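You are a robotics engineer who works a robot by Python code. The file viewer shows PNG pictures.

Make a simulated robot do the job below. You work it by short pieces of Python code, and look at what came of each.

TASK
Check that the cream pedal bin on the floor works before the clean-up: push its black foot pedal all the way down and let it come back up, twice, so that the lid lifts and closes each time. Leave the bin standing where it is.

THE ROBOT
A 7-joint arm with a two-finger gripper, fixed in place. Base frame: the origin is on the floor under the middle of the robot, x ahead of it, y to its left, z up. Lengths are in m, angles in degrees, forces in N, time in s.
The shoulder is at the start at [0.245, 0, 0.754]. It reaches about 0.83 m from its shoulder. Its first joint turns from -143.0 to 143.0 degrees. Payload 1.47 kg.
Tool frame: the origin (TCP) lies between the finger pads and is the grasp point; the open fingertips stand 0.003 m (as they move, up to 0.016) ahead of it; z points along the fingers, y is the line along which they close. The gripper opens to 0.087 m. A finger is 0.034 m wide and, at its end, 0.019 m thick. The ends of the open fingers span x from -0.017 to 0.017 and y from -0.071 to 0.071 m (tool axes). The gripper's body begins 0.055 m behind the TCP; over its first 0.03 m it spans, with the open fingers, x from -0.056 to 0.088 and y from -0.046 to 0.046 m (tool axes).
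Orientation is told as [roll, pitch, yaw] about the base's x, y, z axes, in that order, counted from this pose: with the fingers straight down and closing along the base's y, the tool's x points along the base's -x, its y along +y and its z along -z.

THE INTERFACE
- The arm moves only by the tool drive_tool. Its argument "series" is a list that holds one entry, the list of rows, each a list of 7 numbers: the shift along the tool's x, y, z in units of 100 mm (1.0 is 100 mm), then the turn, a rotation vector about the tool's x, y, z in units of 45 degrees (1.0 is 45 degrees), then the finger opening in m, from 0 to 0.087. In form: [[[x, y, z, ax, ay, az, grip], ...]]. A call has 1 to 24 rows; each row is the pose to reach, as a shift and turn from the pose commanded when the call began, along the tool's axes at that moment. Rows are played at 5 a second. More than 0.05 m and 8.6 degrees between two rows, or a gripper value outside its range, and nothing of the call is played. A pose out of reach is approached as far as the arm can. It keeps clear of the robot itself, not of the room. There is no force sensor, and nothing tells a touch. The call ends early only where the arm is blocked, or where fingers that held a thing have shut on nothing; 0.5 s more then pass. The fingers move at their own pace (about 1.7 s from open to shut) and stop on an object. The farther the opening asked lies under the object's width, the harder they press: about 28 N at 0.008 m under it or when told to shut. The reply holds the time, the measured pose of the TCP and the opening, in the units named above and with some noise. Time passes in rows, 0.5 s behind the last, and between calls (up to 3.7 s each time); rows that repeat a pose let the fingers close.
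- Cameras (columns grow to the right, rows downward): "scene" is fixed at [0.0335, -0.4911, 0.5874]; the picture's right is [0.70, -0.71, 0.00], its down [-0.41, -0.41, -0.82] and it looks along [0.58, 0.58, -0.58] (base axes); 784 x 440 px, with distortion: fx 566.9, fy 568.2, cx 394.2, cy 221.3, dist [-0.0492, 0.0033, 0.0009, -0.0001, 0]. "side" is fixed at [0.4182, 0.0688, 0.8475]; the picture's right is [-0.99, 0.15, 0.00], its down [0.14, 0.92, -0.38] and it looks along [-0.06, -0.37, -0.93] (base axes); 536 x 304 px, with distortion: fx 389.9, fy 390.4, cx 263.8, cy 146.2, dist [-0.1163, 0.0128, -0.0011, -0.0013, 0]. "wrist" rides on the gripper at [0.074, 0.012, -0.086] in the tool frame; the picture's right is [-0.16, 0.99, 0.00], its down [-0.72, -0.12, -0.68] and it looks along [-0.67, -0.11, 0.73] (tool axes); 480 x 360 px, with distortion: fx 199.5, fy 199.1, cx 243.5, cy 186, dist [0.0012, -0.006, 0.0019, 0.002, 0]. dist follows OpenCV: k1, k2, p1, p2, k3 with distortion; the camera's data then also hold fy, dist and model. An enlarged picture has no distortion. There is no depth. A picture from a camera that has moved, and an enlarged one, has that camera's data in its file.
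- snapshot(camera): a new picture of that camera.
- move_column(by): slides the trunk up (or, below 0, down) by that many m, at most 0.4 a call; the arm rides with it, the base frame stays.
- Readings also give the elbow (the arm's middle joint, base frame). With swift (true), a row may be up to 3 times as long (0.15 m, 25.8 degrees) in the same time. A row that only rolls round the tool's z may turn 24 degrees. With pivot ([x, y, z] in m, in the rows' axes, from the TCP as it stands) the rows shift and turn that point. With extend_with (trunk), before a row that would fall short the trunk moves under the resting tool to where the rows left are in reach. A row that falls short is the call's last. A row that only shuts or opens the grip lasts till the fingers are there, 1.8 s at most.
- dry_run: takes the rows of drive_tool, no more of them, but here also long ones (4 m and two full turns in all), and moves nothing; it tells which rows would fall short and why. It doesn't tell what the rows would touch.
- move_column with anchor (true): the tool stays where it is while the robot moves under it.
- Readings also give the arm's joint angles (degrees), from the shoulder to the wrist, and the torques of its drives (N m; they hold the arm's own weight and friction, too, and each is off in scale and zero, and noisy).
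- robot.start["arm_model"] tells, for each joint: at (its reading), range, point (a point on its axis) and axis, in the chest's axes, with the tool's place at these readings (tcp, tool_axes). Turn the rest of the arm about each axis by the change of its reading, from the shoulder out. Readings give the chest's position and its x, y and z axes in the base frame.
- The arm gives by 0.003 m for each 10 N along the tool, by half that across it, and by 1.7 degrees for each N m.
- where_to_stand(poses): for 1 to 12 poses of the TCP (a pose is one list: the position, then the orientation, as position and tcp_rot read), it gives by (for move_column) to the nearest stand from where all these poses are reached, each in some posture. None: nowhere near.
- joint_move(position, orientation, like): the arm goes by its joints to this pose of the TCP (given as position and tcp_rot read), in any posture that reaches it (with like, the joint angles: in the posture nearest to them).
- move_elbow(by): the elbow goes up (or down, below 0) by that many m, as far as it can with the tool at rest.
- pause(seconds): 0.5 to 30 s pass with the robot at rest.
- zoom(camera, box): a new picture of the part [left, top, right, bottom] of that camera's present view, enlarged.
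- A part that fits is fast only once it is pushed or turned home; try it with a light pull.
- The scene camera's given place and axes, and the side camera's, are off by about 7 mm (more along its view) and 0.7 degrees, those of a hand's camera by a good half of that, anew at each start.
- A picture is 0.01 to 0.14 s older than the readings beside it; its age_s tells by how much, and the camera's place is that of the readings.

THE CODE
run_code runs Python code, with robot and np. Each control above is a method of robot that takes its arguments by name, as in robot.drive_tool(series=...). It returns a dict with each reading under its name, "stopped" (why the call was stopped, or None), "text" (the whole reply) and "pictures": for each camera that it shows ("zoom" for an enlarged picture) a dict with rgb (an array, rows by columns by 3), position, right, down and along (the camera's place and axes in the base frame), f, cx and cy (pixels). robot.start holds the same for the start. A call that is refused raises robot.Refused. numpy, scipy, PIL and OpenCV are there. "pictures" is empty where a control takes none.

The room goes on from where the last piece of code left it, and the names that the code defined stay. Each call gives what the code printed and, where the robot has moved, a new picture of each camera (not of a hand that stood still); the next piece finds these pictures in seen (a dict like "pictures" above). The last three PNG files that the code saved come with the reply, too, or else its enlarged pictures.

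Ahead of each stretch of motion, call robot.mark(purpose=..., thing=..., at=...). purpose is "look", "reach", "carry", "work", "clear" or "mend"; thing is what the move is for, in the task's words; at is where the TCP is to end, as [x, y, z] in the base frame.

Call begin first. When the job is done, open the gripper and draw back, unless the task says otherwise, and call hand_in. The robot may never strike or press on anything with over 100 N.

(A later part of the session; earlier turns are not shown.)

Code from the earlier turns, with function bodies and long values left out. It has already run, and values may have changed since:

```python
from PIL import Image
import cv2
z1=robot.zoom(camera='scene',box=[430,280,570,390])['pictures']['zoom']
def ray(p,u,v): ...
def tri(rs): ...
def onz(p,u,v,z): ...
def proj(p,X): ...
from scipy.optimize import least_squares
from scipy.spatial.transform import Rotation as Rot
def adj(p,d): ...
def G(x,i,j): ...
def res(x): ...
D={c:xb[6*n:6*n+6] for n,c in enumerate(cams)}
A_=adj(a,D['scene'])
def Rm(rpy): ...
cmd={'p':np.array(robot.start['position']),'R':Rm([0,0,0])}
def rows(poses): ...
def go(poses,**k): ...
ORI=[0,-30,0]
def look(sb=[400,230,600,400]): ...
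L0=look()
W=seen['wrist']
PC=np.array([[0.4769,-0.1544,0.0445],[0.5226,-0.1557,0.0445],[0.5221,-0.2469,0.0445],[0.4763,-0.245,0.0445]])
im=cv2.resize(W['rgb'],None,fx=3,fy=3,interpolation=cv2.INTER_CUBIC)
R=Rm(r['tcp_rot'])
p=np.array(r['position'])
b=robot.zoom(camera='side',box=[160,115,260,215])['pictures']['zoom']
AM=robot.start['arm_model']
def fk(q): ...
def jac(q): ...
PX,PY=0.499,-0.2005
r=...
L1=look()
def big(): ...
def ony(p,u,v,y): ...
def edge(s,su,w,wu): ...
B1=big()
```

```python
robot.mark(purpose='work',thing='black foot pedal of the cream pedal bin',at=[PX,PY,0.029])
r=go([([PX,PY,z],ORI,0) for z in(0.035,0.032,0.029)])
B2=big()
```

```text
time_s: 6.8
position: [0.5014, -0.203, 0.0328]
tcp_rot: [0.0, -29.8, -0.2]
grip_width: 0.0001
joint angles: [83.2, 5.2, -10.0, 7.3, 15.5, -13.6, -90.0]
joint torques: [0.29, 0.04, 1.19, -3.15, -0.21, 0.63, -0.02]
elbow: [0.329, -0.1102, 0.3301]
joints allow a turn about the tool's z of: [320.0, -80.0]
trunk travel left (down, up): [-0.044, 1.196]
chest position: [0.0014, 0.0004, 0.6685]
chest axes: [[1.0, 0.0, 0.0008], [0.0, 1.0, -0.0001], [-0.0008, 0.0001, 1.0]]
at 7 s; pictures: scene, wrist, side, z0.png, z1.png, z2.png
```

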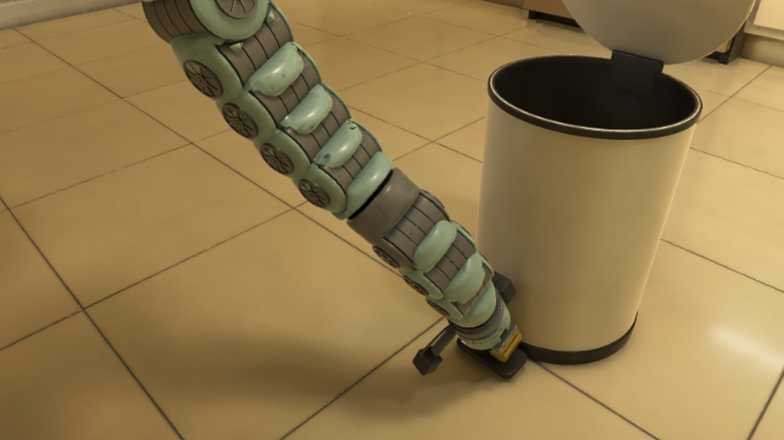

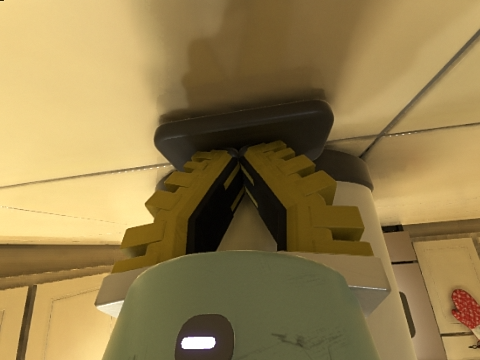

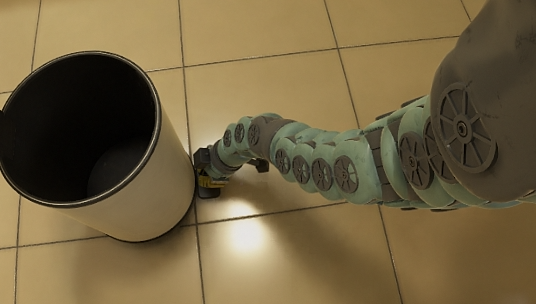

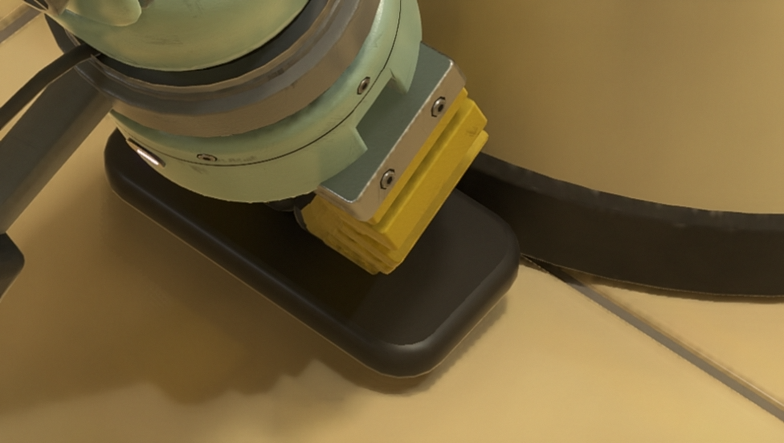

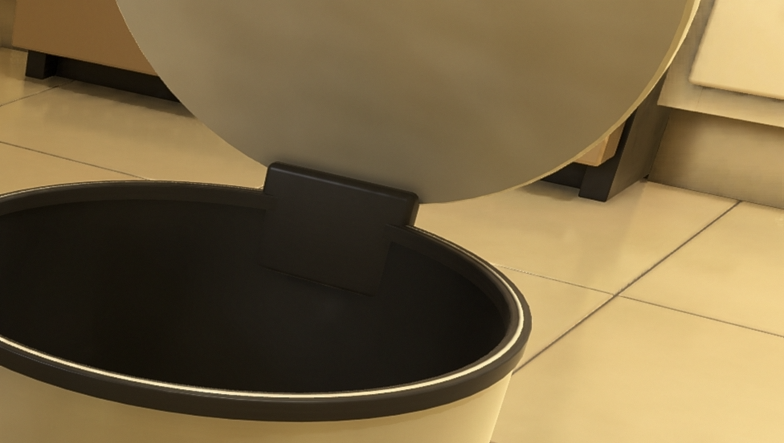

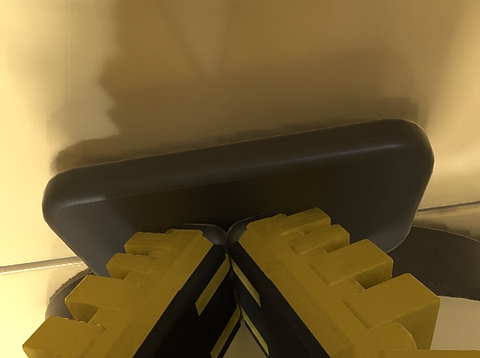

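```python
def lidang(p,U):
    p=adj(p,D['scene']);t=np.linspace(0,2*np.pi,1500);best=[]
    for a in np.arange(30,100,0.5):
        s=0.123+0.122*np.cos(t);A=np.radians(a)
        X=np.stack([0.775-s*np.cos(A),-0.203+0.122*np.sin(t),0.357+s*np.sin(A)],1)
        uv=proj(p,X);best.append((np.mean([np.linalg.norm(uv-u,axis=1).min()**2 for u in np.array(U)])**.5,a))
    return min(best)
print(lidang(B1[1],[(68,0),(110,62),(160,110),(220,148),(648,0),(645,70),(600,150)]),lidang(B2[1],[(117,0),(150,62),(190,112),(230,145),(697,0),(660,75),(590,150)]))
robot.mark(purpose='work',thing='black foot pedal of the cream pedal bin',at=[PX,PY,0.025])
r=go([([PX,PY,z],ORI,0) for z in(0.027,0.025)])
B3=big()
```

```text
(np.float64(11.783175502117931), np.float64(47.5)) (np.float64(12.004018875847068), np.float64(61.0))
time_s: 7.8
position: [0.5013, -0.2024, 0.0341]
tcp_rot: [0.5, -29.9, -0.5]
grip_width: 0.0001
joint angles: [88.1, 5.2, -11.6, 6.8, 11.3, -13.5, -90.5]
joint torques: [1.3, 8.18, 0.55, 2.45, -0.11, 2.56, -0.1]
elbow: [0.3325, -0.1088, 0.331]
joints allow a turn about the tool's z of: [320.0, -80.0]
trunk travel left (down, up): [-0.044, 1.196]
chest position: [-0.0002, 0.0009, 0.667]
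chest axes: [[1.0, 0.0, 0.0001], [0.0, 1.0, 0.0005], [-0.0001, -0.0005, 1.0]]
stopped in row 2: the arm was blocked; the commanded pose is now the measured one
at 8 s; pictures: scene, wrist, side, z0.png, z1.png, z2.png
```

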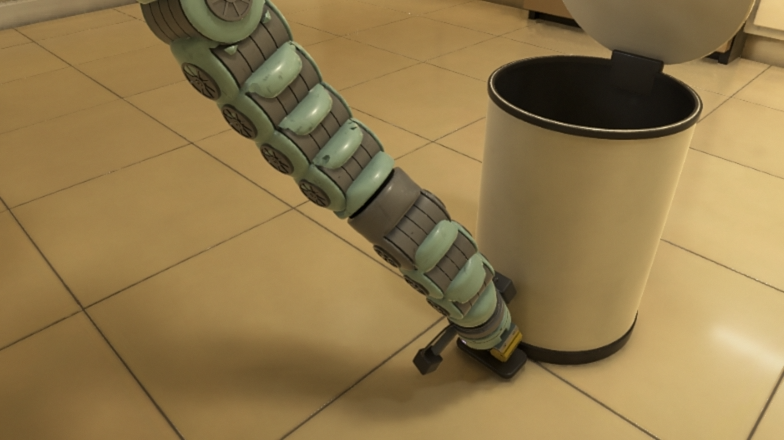

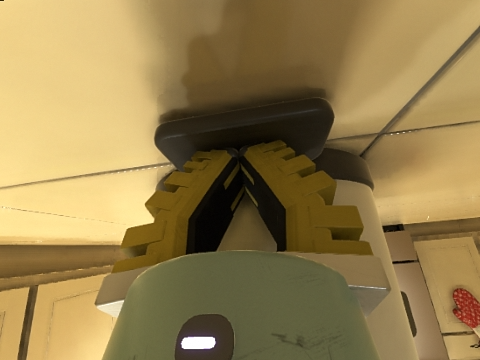

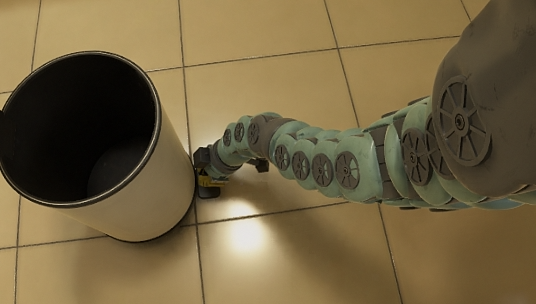

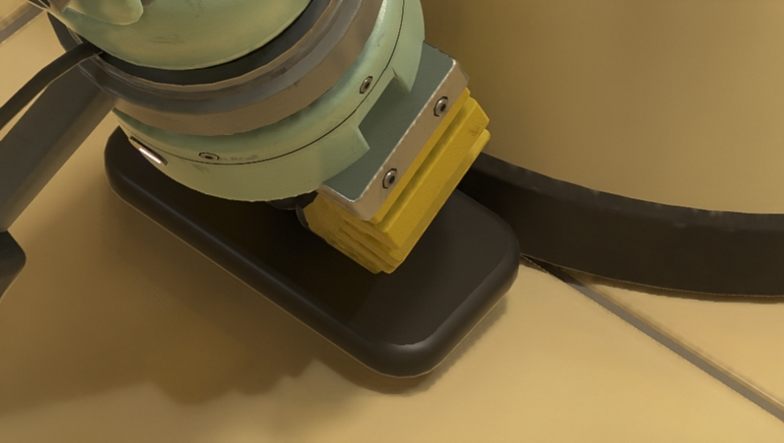

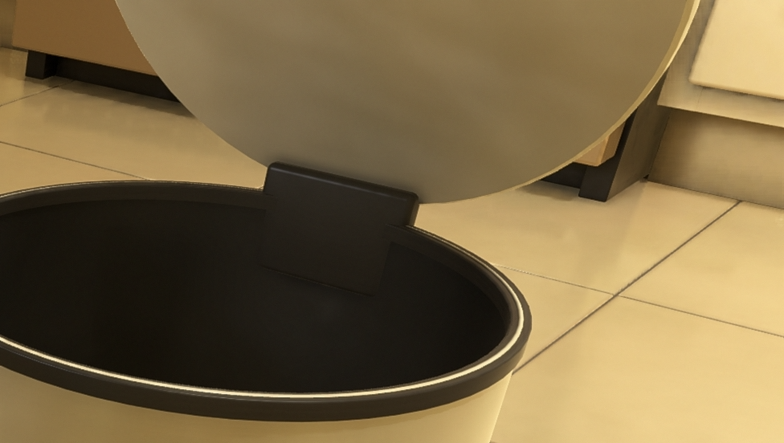

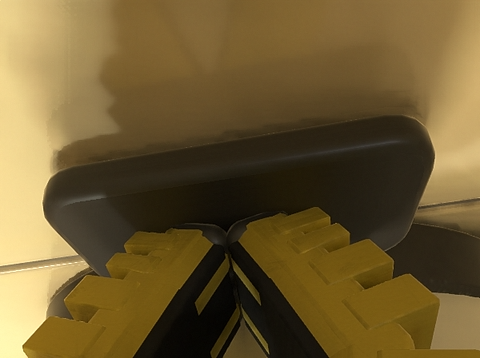

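```python
cmd['p']=np.array(r['position']);cmd['R']=Rm(r['tcp_rot'])
def edgepos(z,line):
    g=cv2.GaussianBlur(z['rgb'].astype(np.float32).mean(2),(0,0),1.2)[line]
    d=np.abs(np.diff(g));i=int(d.argmax());s=slice(max(0,i-2),i+3);return round(float((np.arange(len(d))[s]*d[s]).sum()/d[s].sum()),2)
for B in(B1,B2,B3):
    print('pedal',340+edgepos(B[0],np.s_[340:400,400]),'lid',60+edgepos(B[1],np.s_[85,60:230]),'bin base',270+edgepos(B[0],np.s_[270:330,700]))
U1=[(68,0),(110,62),(160,110),(220,148),(638,0),(640,70),(600,148),(520,195),(450,208)];U2=[(117,0),(150,62),(190,112),(230,145),(688,0),(655,72),(590,146),(500,191),(440,203)]
t=np.linspace(0,2*np.pi,4000)
def rs(x):
    o=[]
    for B,U,a in((B1,U1,x[0]),(B2,U2,x[1])):
        s=x[5]+x[6]*np.cos(t);A=np.radians(a)
        uv=proj(adj(B[1],D['scene']),np.stack([x[2]-s*np.cos(A),x[3]+x[6]*np.sin(t),x[4]+s*np.sin(A)],1))
        o+=[cv2.pointPolygonTest(uv.astype(np.float32),(float(u[0]),float(u[1])),True) for u in U]
    return np.r_[o,(x[2:]-[.778,-.203,.357,.125,.122])/.004]
f=least_squares(rs,[54,70,.778,-.203,.357,.125,.122],diff_step=1e-3,x_scale=[1,1,.003,.003,.003,.003,.003]);print(f.x,f.cost)
print('pedal underside edge',edge(B2[0],[(125,198),(360,362)],B2[2],[(80,166),(380,119)]),edge(B1[0],[(125,178),(360,341)],B1[2],[(80,165),(380,118)]))
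```

```text
pedal 354.69 lid 131.14 bin base 299.24
pedal 394.03 lid 165.07 bin base 299.24
pedal 394.03 lid 164.92000000000002 bin base 299.24
[52.0647 69.5921  0.774  -0.2007  0.3476  0.1241  0.1229] 6.6310267266913945
pedal underside edge [ 0.4762 -0.2     0.007 ] [ 0.4782 -0.2     0.0107]
at 8 s; pictures: none, as the robot has not moved
```

```python
robot.mark(purpose='work',thing='black foot pedal of the cream pedal bin',at=[PX,PY,0.072])
r=go([([x,y,z],ORI,0) for x,y,z in[(0.501,-0.202,0.038),(0.5005,-0.2015,0.043),(0.500,-0.201,0.048),(PX,PY,0.053),(PX,PY,0.058),(PX,PY,0.064),(PX,PY,0.072)]])
B4=big()
```

```text
time_s: 9.8
position: [0.4975, -0.2035, 0.0698]
tcp_rot: [-0.3, -29.9, 0.6]
grip_width: 0.0001
joint angles: [83.7, 1.0, -12.5, 15.0, 5.2, -19.8, -86.1]
joint torques: [0.86, 5.97, -3.87, 2.8, 0.84, -0.01, -0.11]
elbow: [0.3324, -0.0723, 0.3345]
joints allow a turn about the tool's z of: [280.0, -110.0]
trunk travel left (down, up): [-0.044, 1.196]
chest position: [0.0004, 0.0007, 0.6684]
chest axes: [[1.0, 0.0, 0.0], [0.0, 1.0, -0.0001], [0.0, 0.0001, 1.0]]
at 10 s; pictures: scene, wrist, side, z0.png, z1.png, z2.png
```

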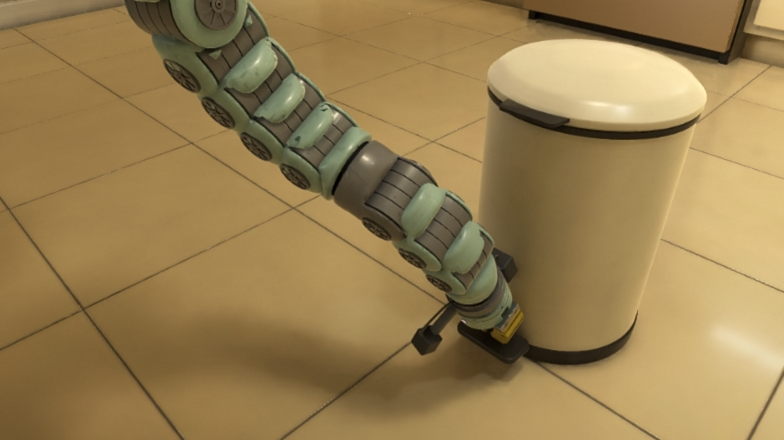

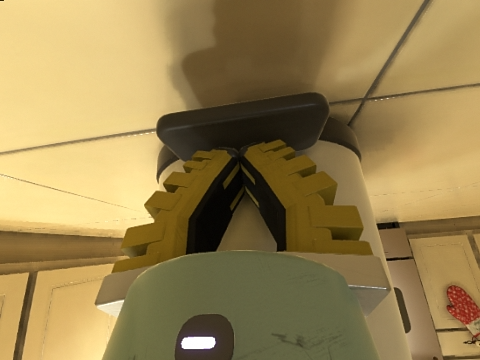

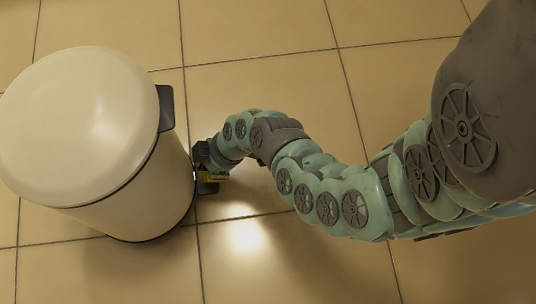

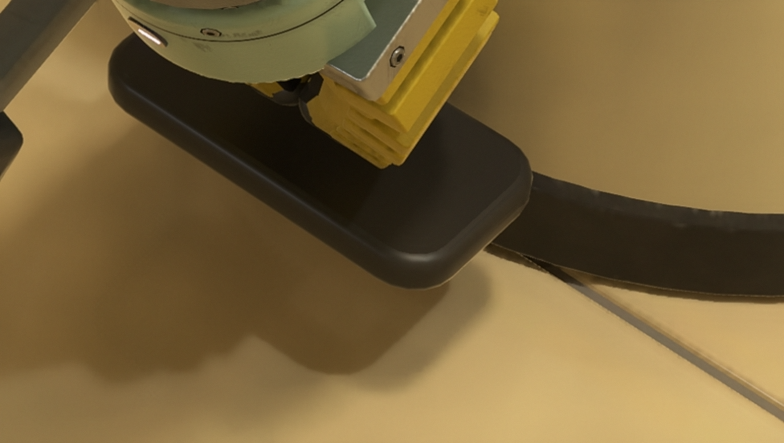

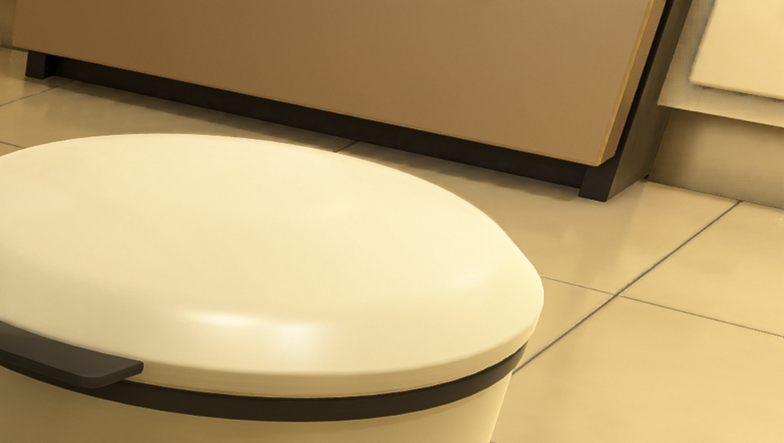

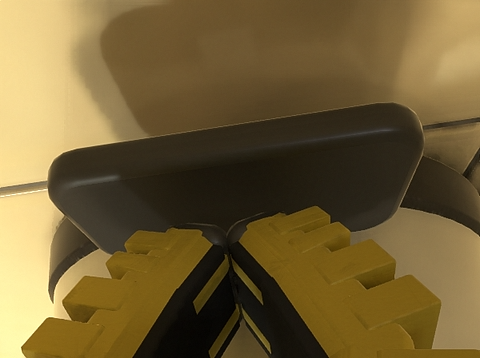

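```python
cmd['p']=np.array([0.498,-0.2025,0.0705]);cmd['R']=Rm([-0.2,-30,0.4])
robot.mark(purpose='work',thing='black foot pedal of the cream pedal bin',at=[PX,PY,0.0285])
r=go([([PX,PY,z],ORI,0) for z in(0.064,0.058,0.053,0.048,0.043,0.039,0.035,0.0315,0.0285)])
B5=big()
for B in(B2,B5):
    print('lid',60+edgepos(B[1],np.s_[85,60:230]),'pedal',360+edgepos(B[0],np.s_[360:385,400]),'bin base',270+edgepos(B[0],np.s_[270:330,700]))
```

```text
time_s: 11.9
position: [0.5005, -0.1997, 0.0341]
tcp_rot: [0.1, -29.6, -0.3]
grip_width: 0.0001
joint angles: [86.5, 4.7, -11.1, 7.4, 12.0, -13.6, -90.2]
joint torques: [0.49, 0.32, 2.71, -2.77, -0.42, 1.34, -0.01]
elbow: [0.3305, -0.1067, 0.3275]
joints allow a turn about the tool's z of: [320.0, -80.0]
trunk travel left (down, up): [-0.044, 1.196]
chest position: [0.0015, 0.0003, 0.6683]
chest axes: [[1.0, 0.0, 0.0012], [0.0, 1.0, 0.0001], [-0.0012, -0.0001, 1.0]]
lid 165.07 pedal 374.92 bin base 299.24
lid 165.13 pedal 374.95 bin base 299.25
at 12 s; pictures: scene, wrist, side, z0.png, z1.png, z2.png
```

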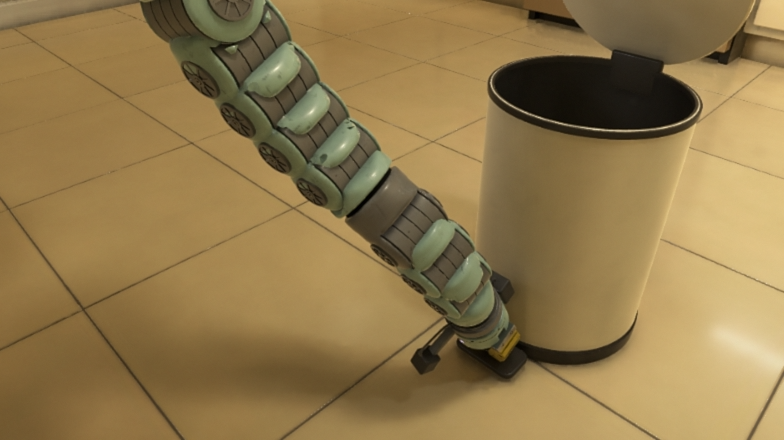

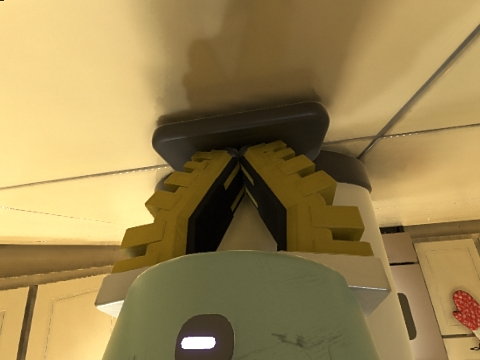

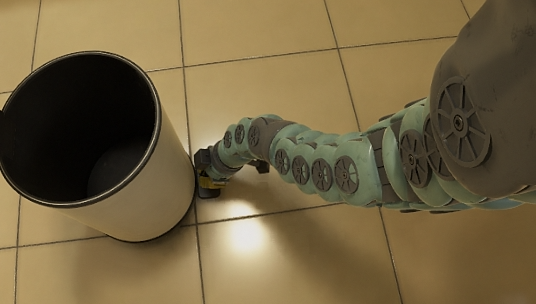

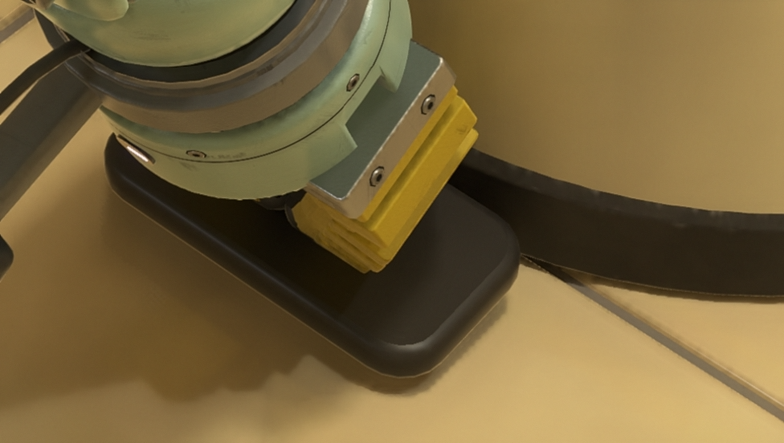

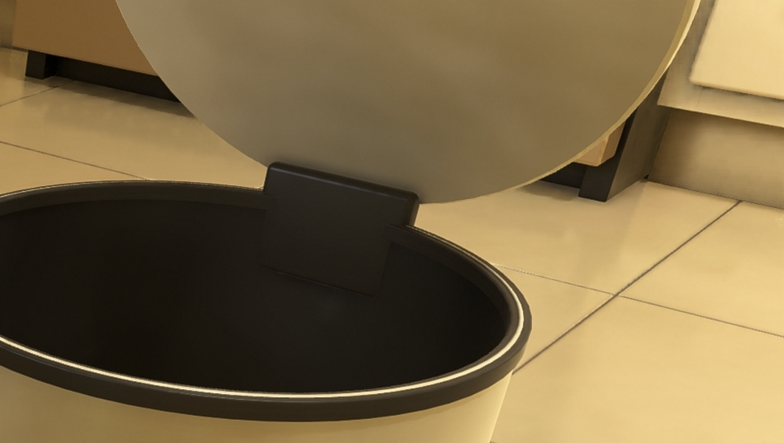

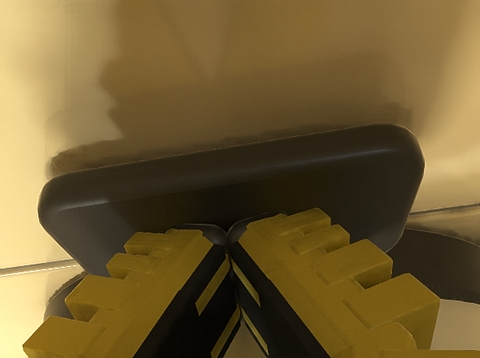

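```python
up=[([PX,PY,z],ORI,0) for z in(0.035,0.041,0.046,0.051,0.056,0.062,0.072)]
back=[([0.493,-0.199,0.089],ORI,0.012),([0.482,-0.195,0.108],ORI,0.027),([0.468,-0.189,0.126],ORI,0.042),([0.453,-0.182,0.141],ORI,0.057),([0.440,-0.176,0.152],ORI,0.070),([0.432,-0.172,0.158],ORI,0.080),([0.428,-0.170,0.160],ORI,0.087)]
d=robot.dry_run(series=rows(up+back))['text'];print(d)
if 'every row' in d:
    robot.mark(purpose='clear',thing='black foot pedal of the cream pedal bin',at=back[-1][0])
    r=go(up+back)
    e1=robot.zoom(camera='scene',box=[430,280,570,390])['pictures']['zoom']
    e2=robot.zoom(camera='scene',box=[440,20,740,190])['pictures']['zoom']
    Image.fromarray(np.vstack([np.hstack([z1['rgb'],e1['rgb']]),np.hstack([A_['rgb'],e2['rgb']])])).save('cmp.png')
```

```text
every row is in reach
time_s: 15.2
position: [0.4282, -0.1687, 0.1593]
tcp_rot: [0.0, -29.8, -0.3]
grip_width: 0.0873
joint angles: [78.5, -6.9, -13.6, 30.1, 4.4, -32.2, -88.1]
joint torques: [1.09, 3.98, -1.63, 3.08, 1.02, 0.08, -0.09]
elbow: [0.3106, -0.0065, 0.3581]
joints allow a turn about the tool's z of: [290.0, -150.0]
trunk travel left (down, up): [-0.044, 1.196]
chest position: [0.0006, -0.0002, 0.6694]
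chest axes: [[1.0, 0.0, 0.0], [0.0, 1.0, 0.0001], [0.0, -0.0001, 1.0]]
at 15 s; pictures: scene, wrist, side, cmp.png
```

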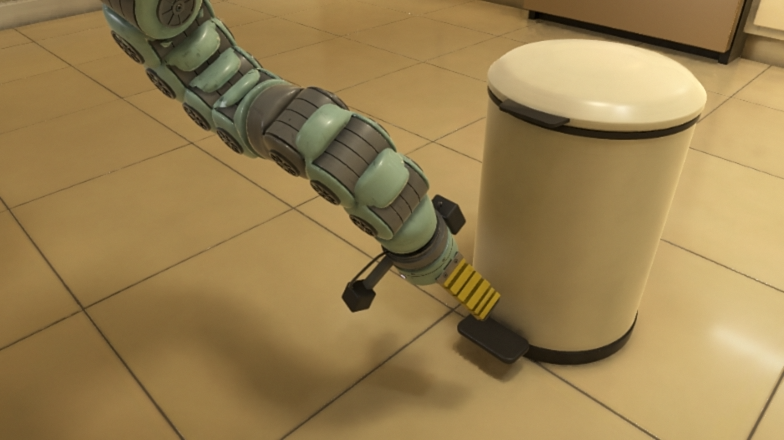

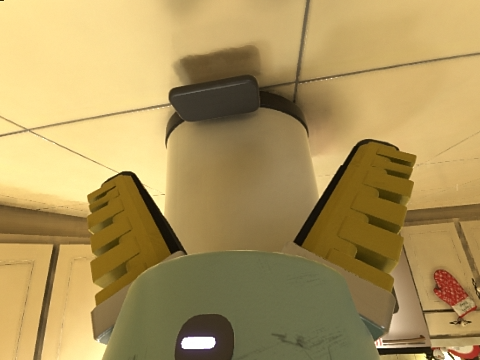

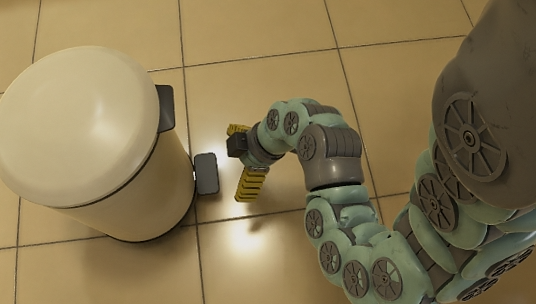

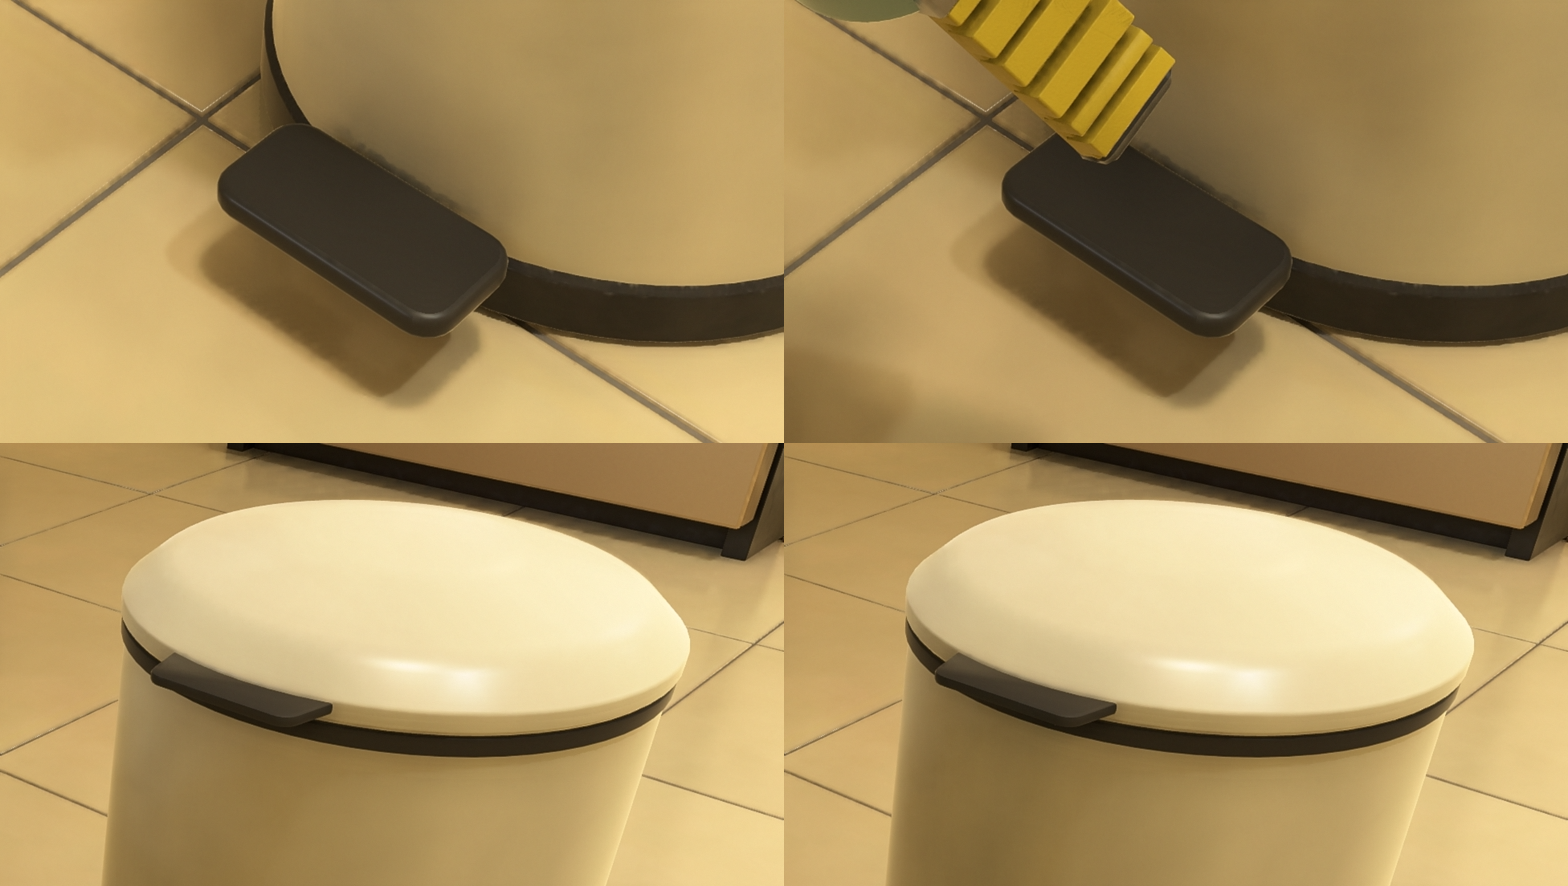

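Request:
hand_in()

```text
Handed in.
```

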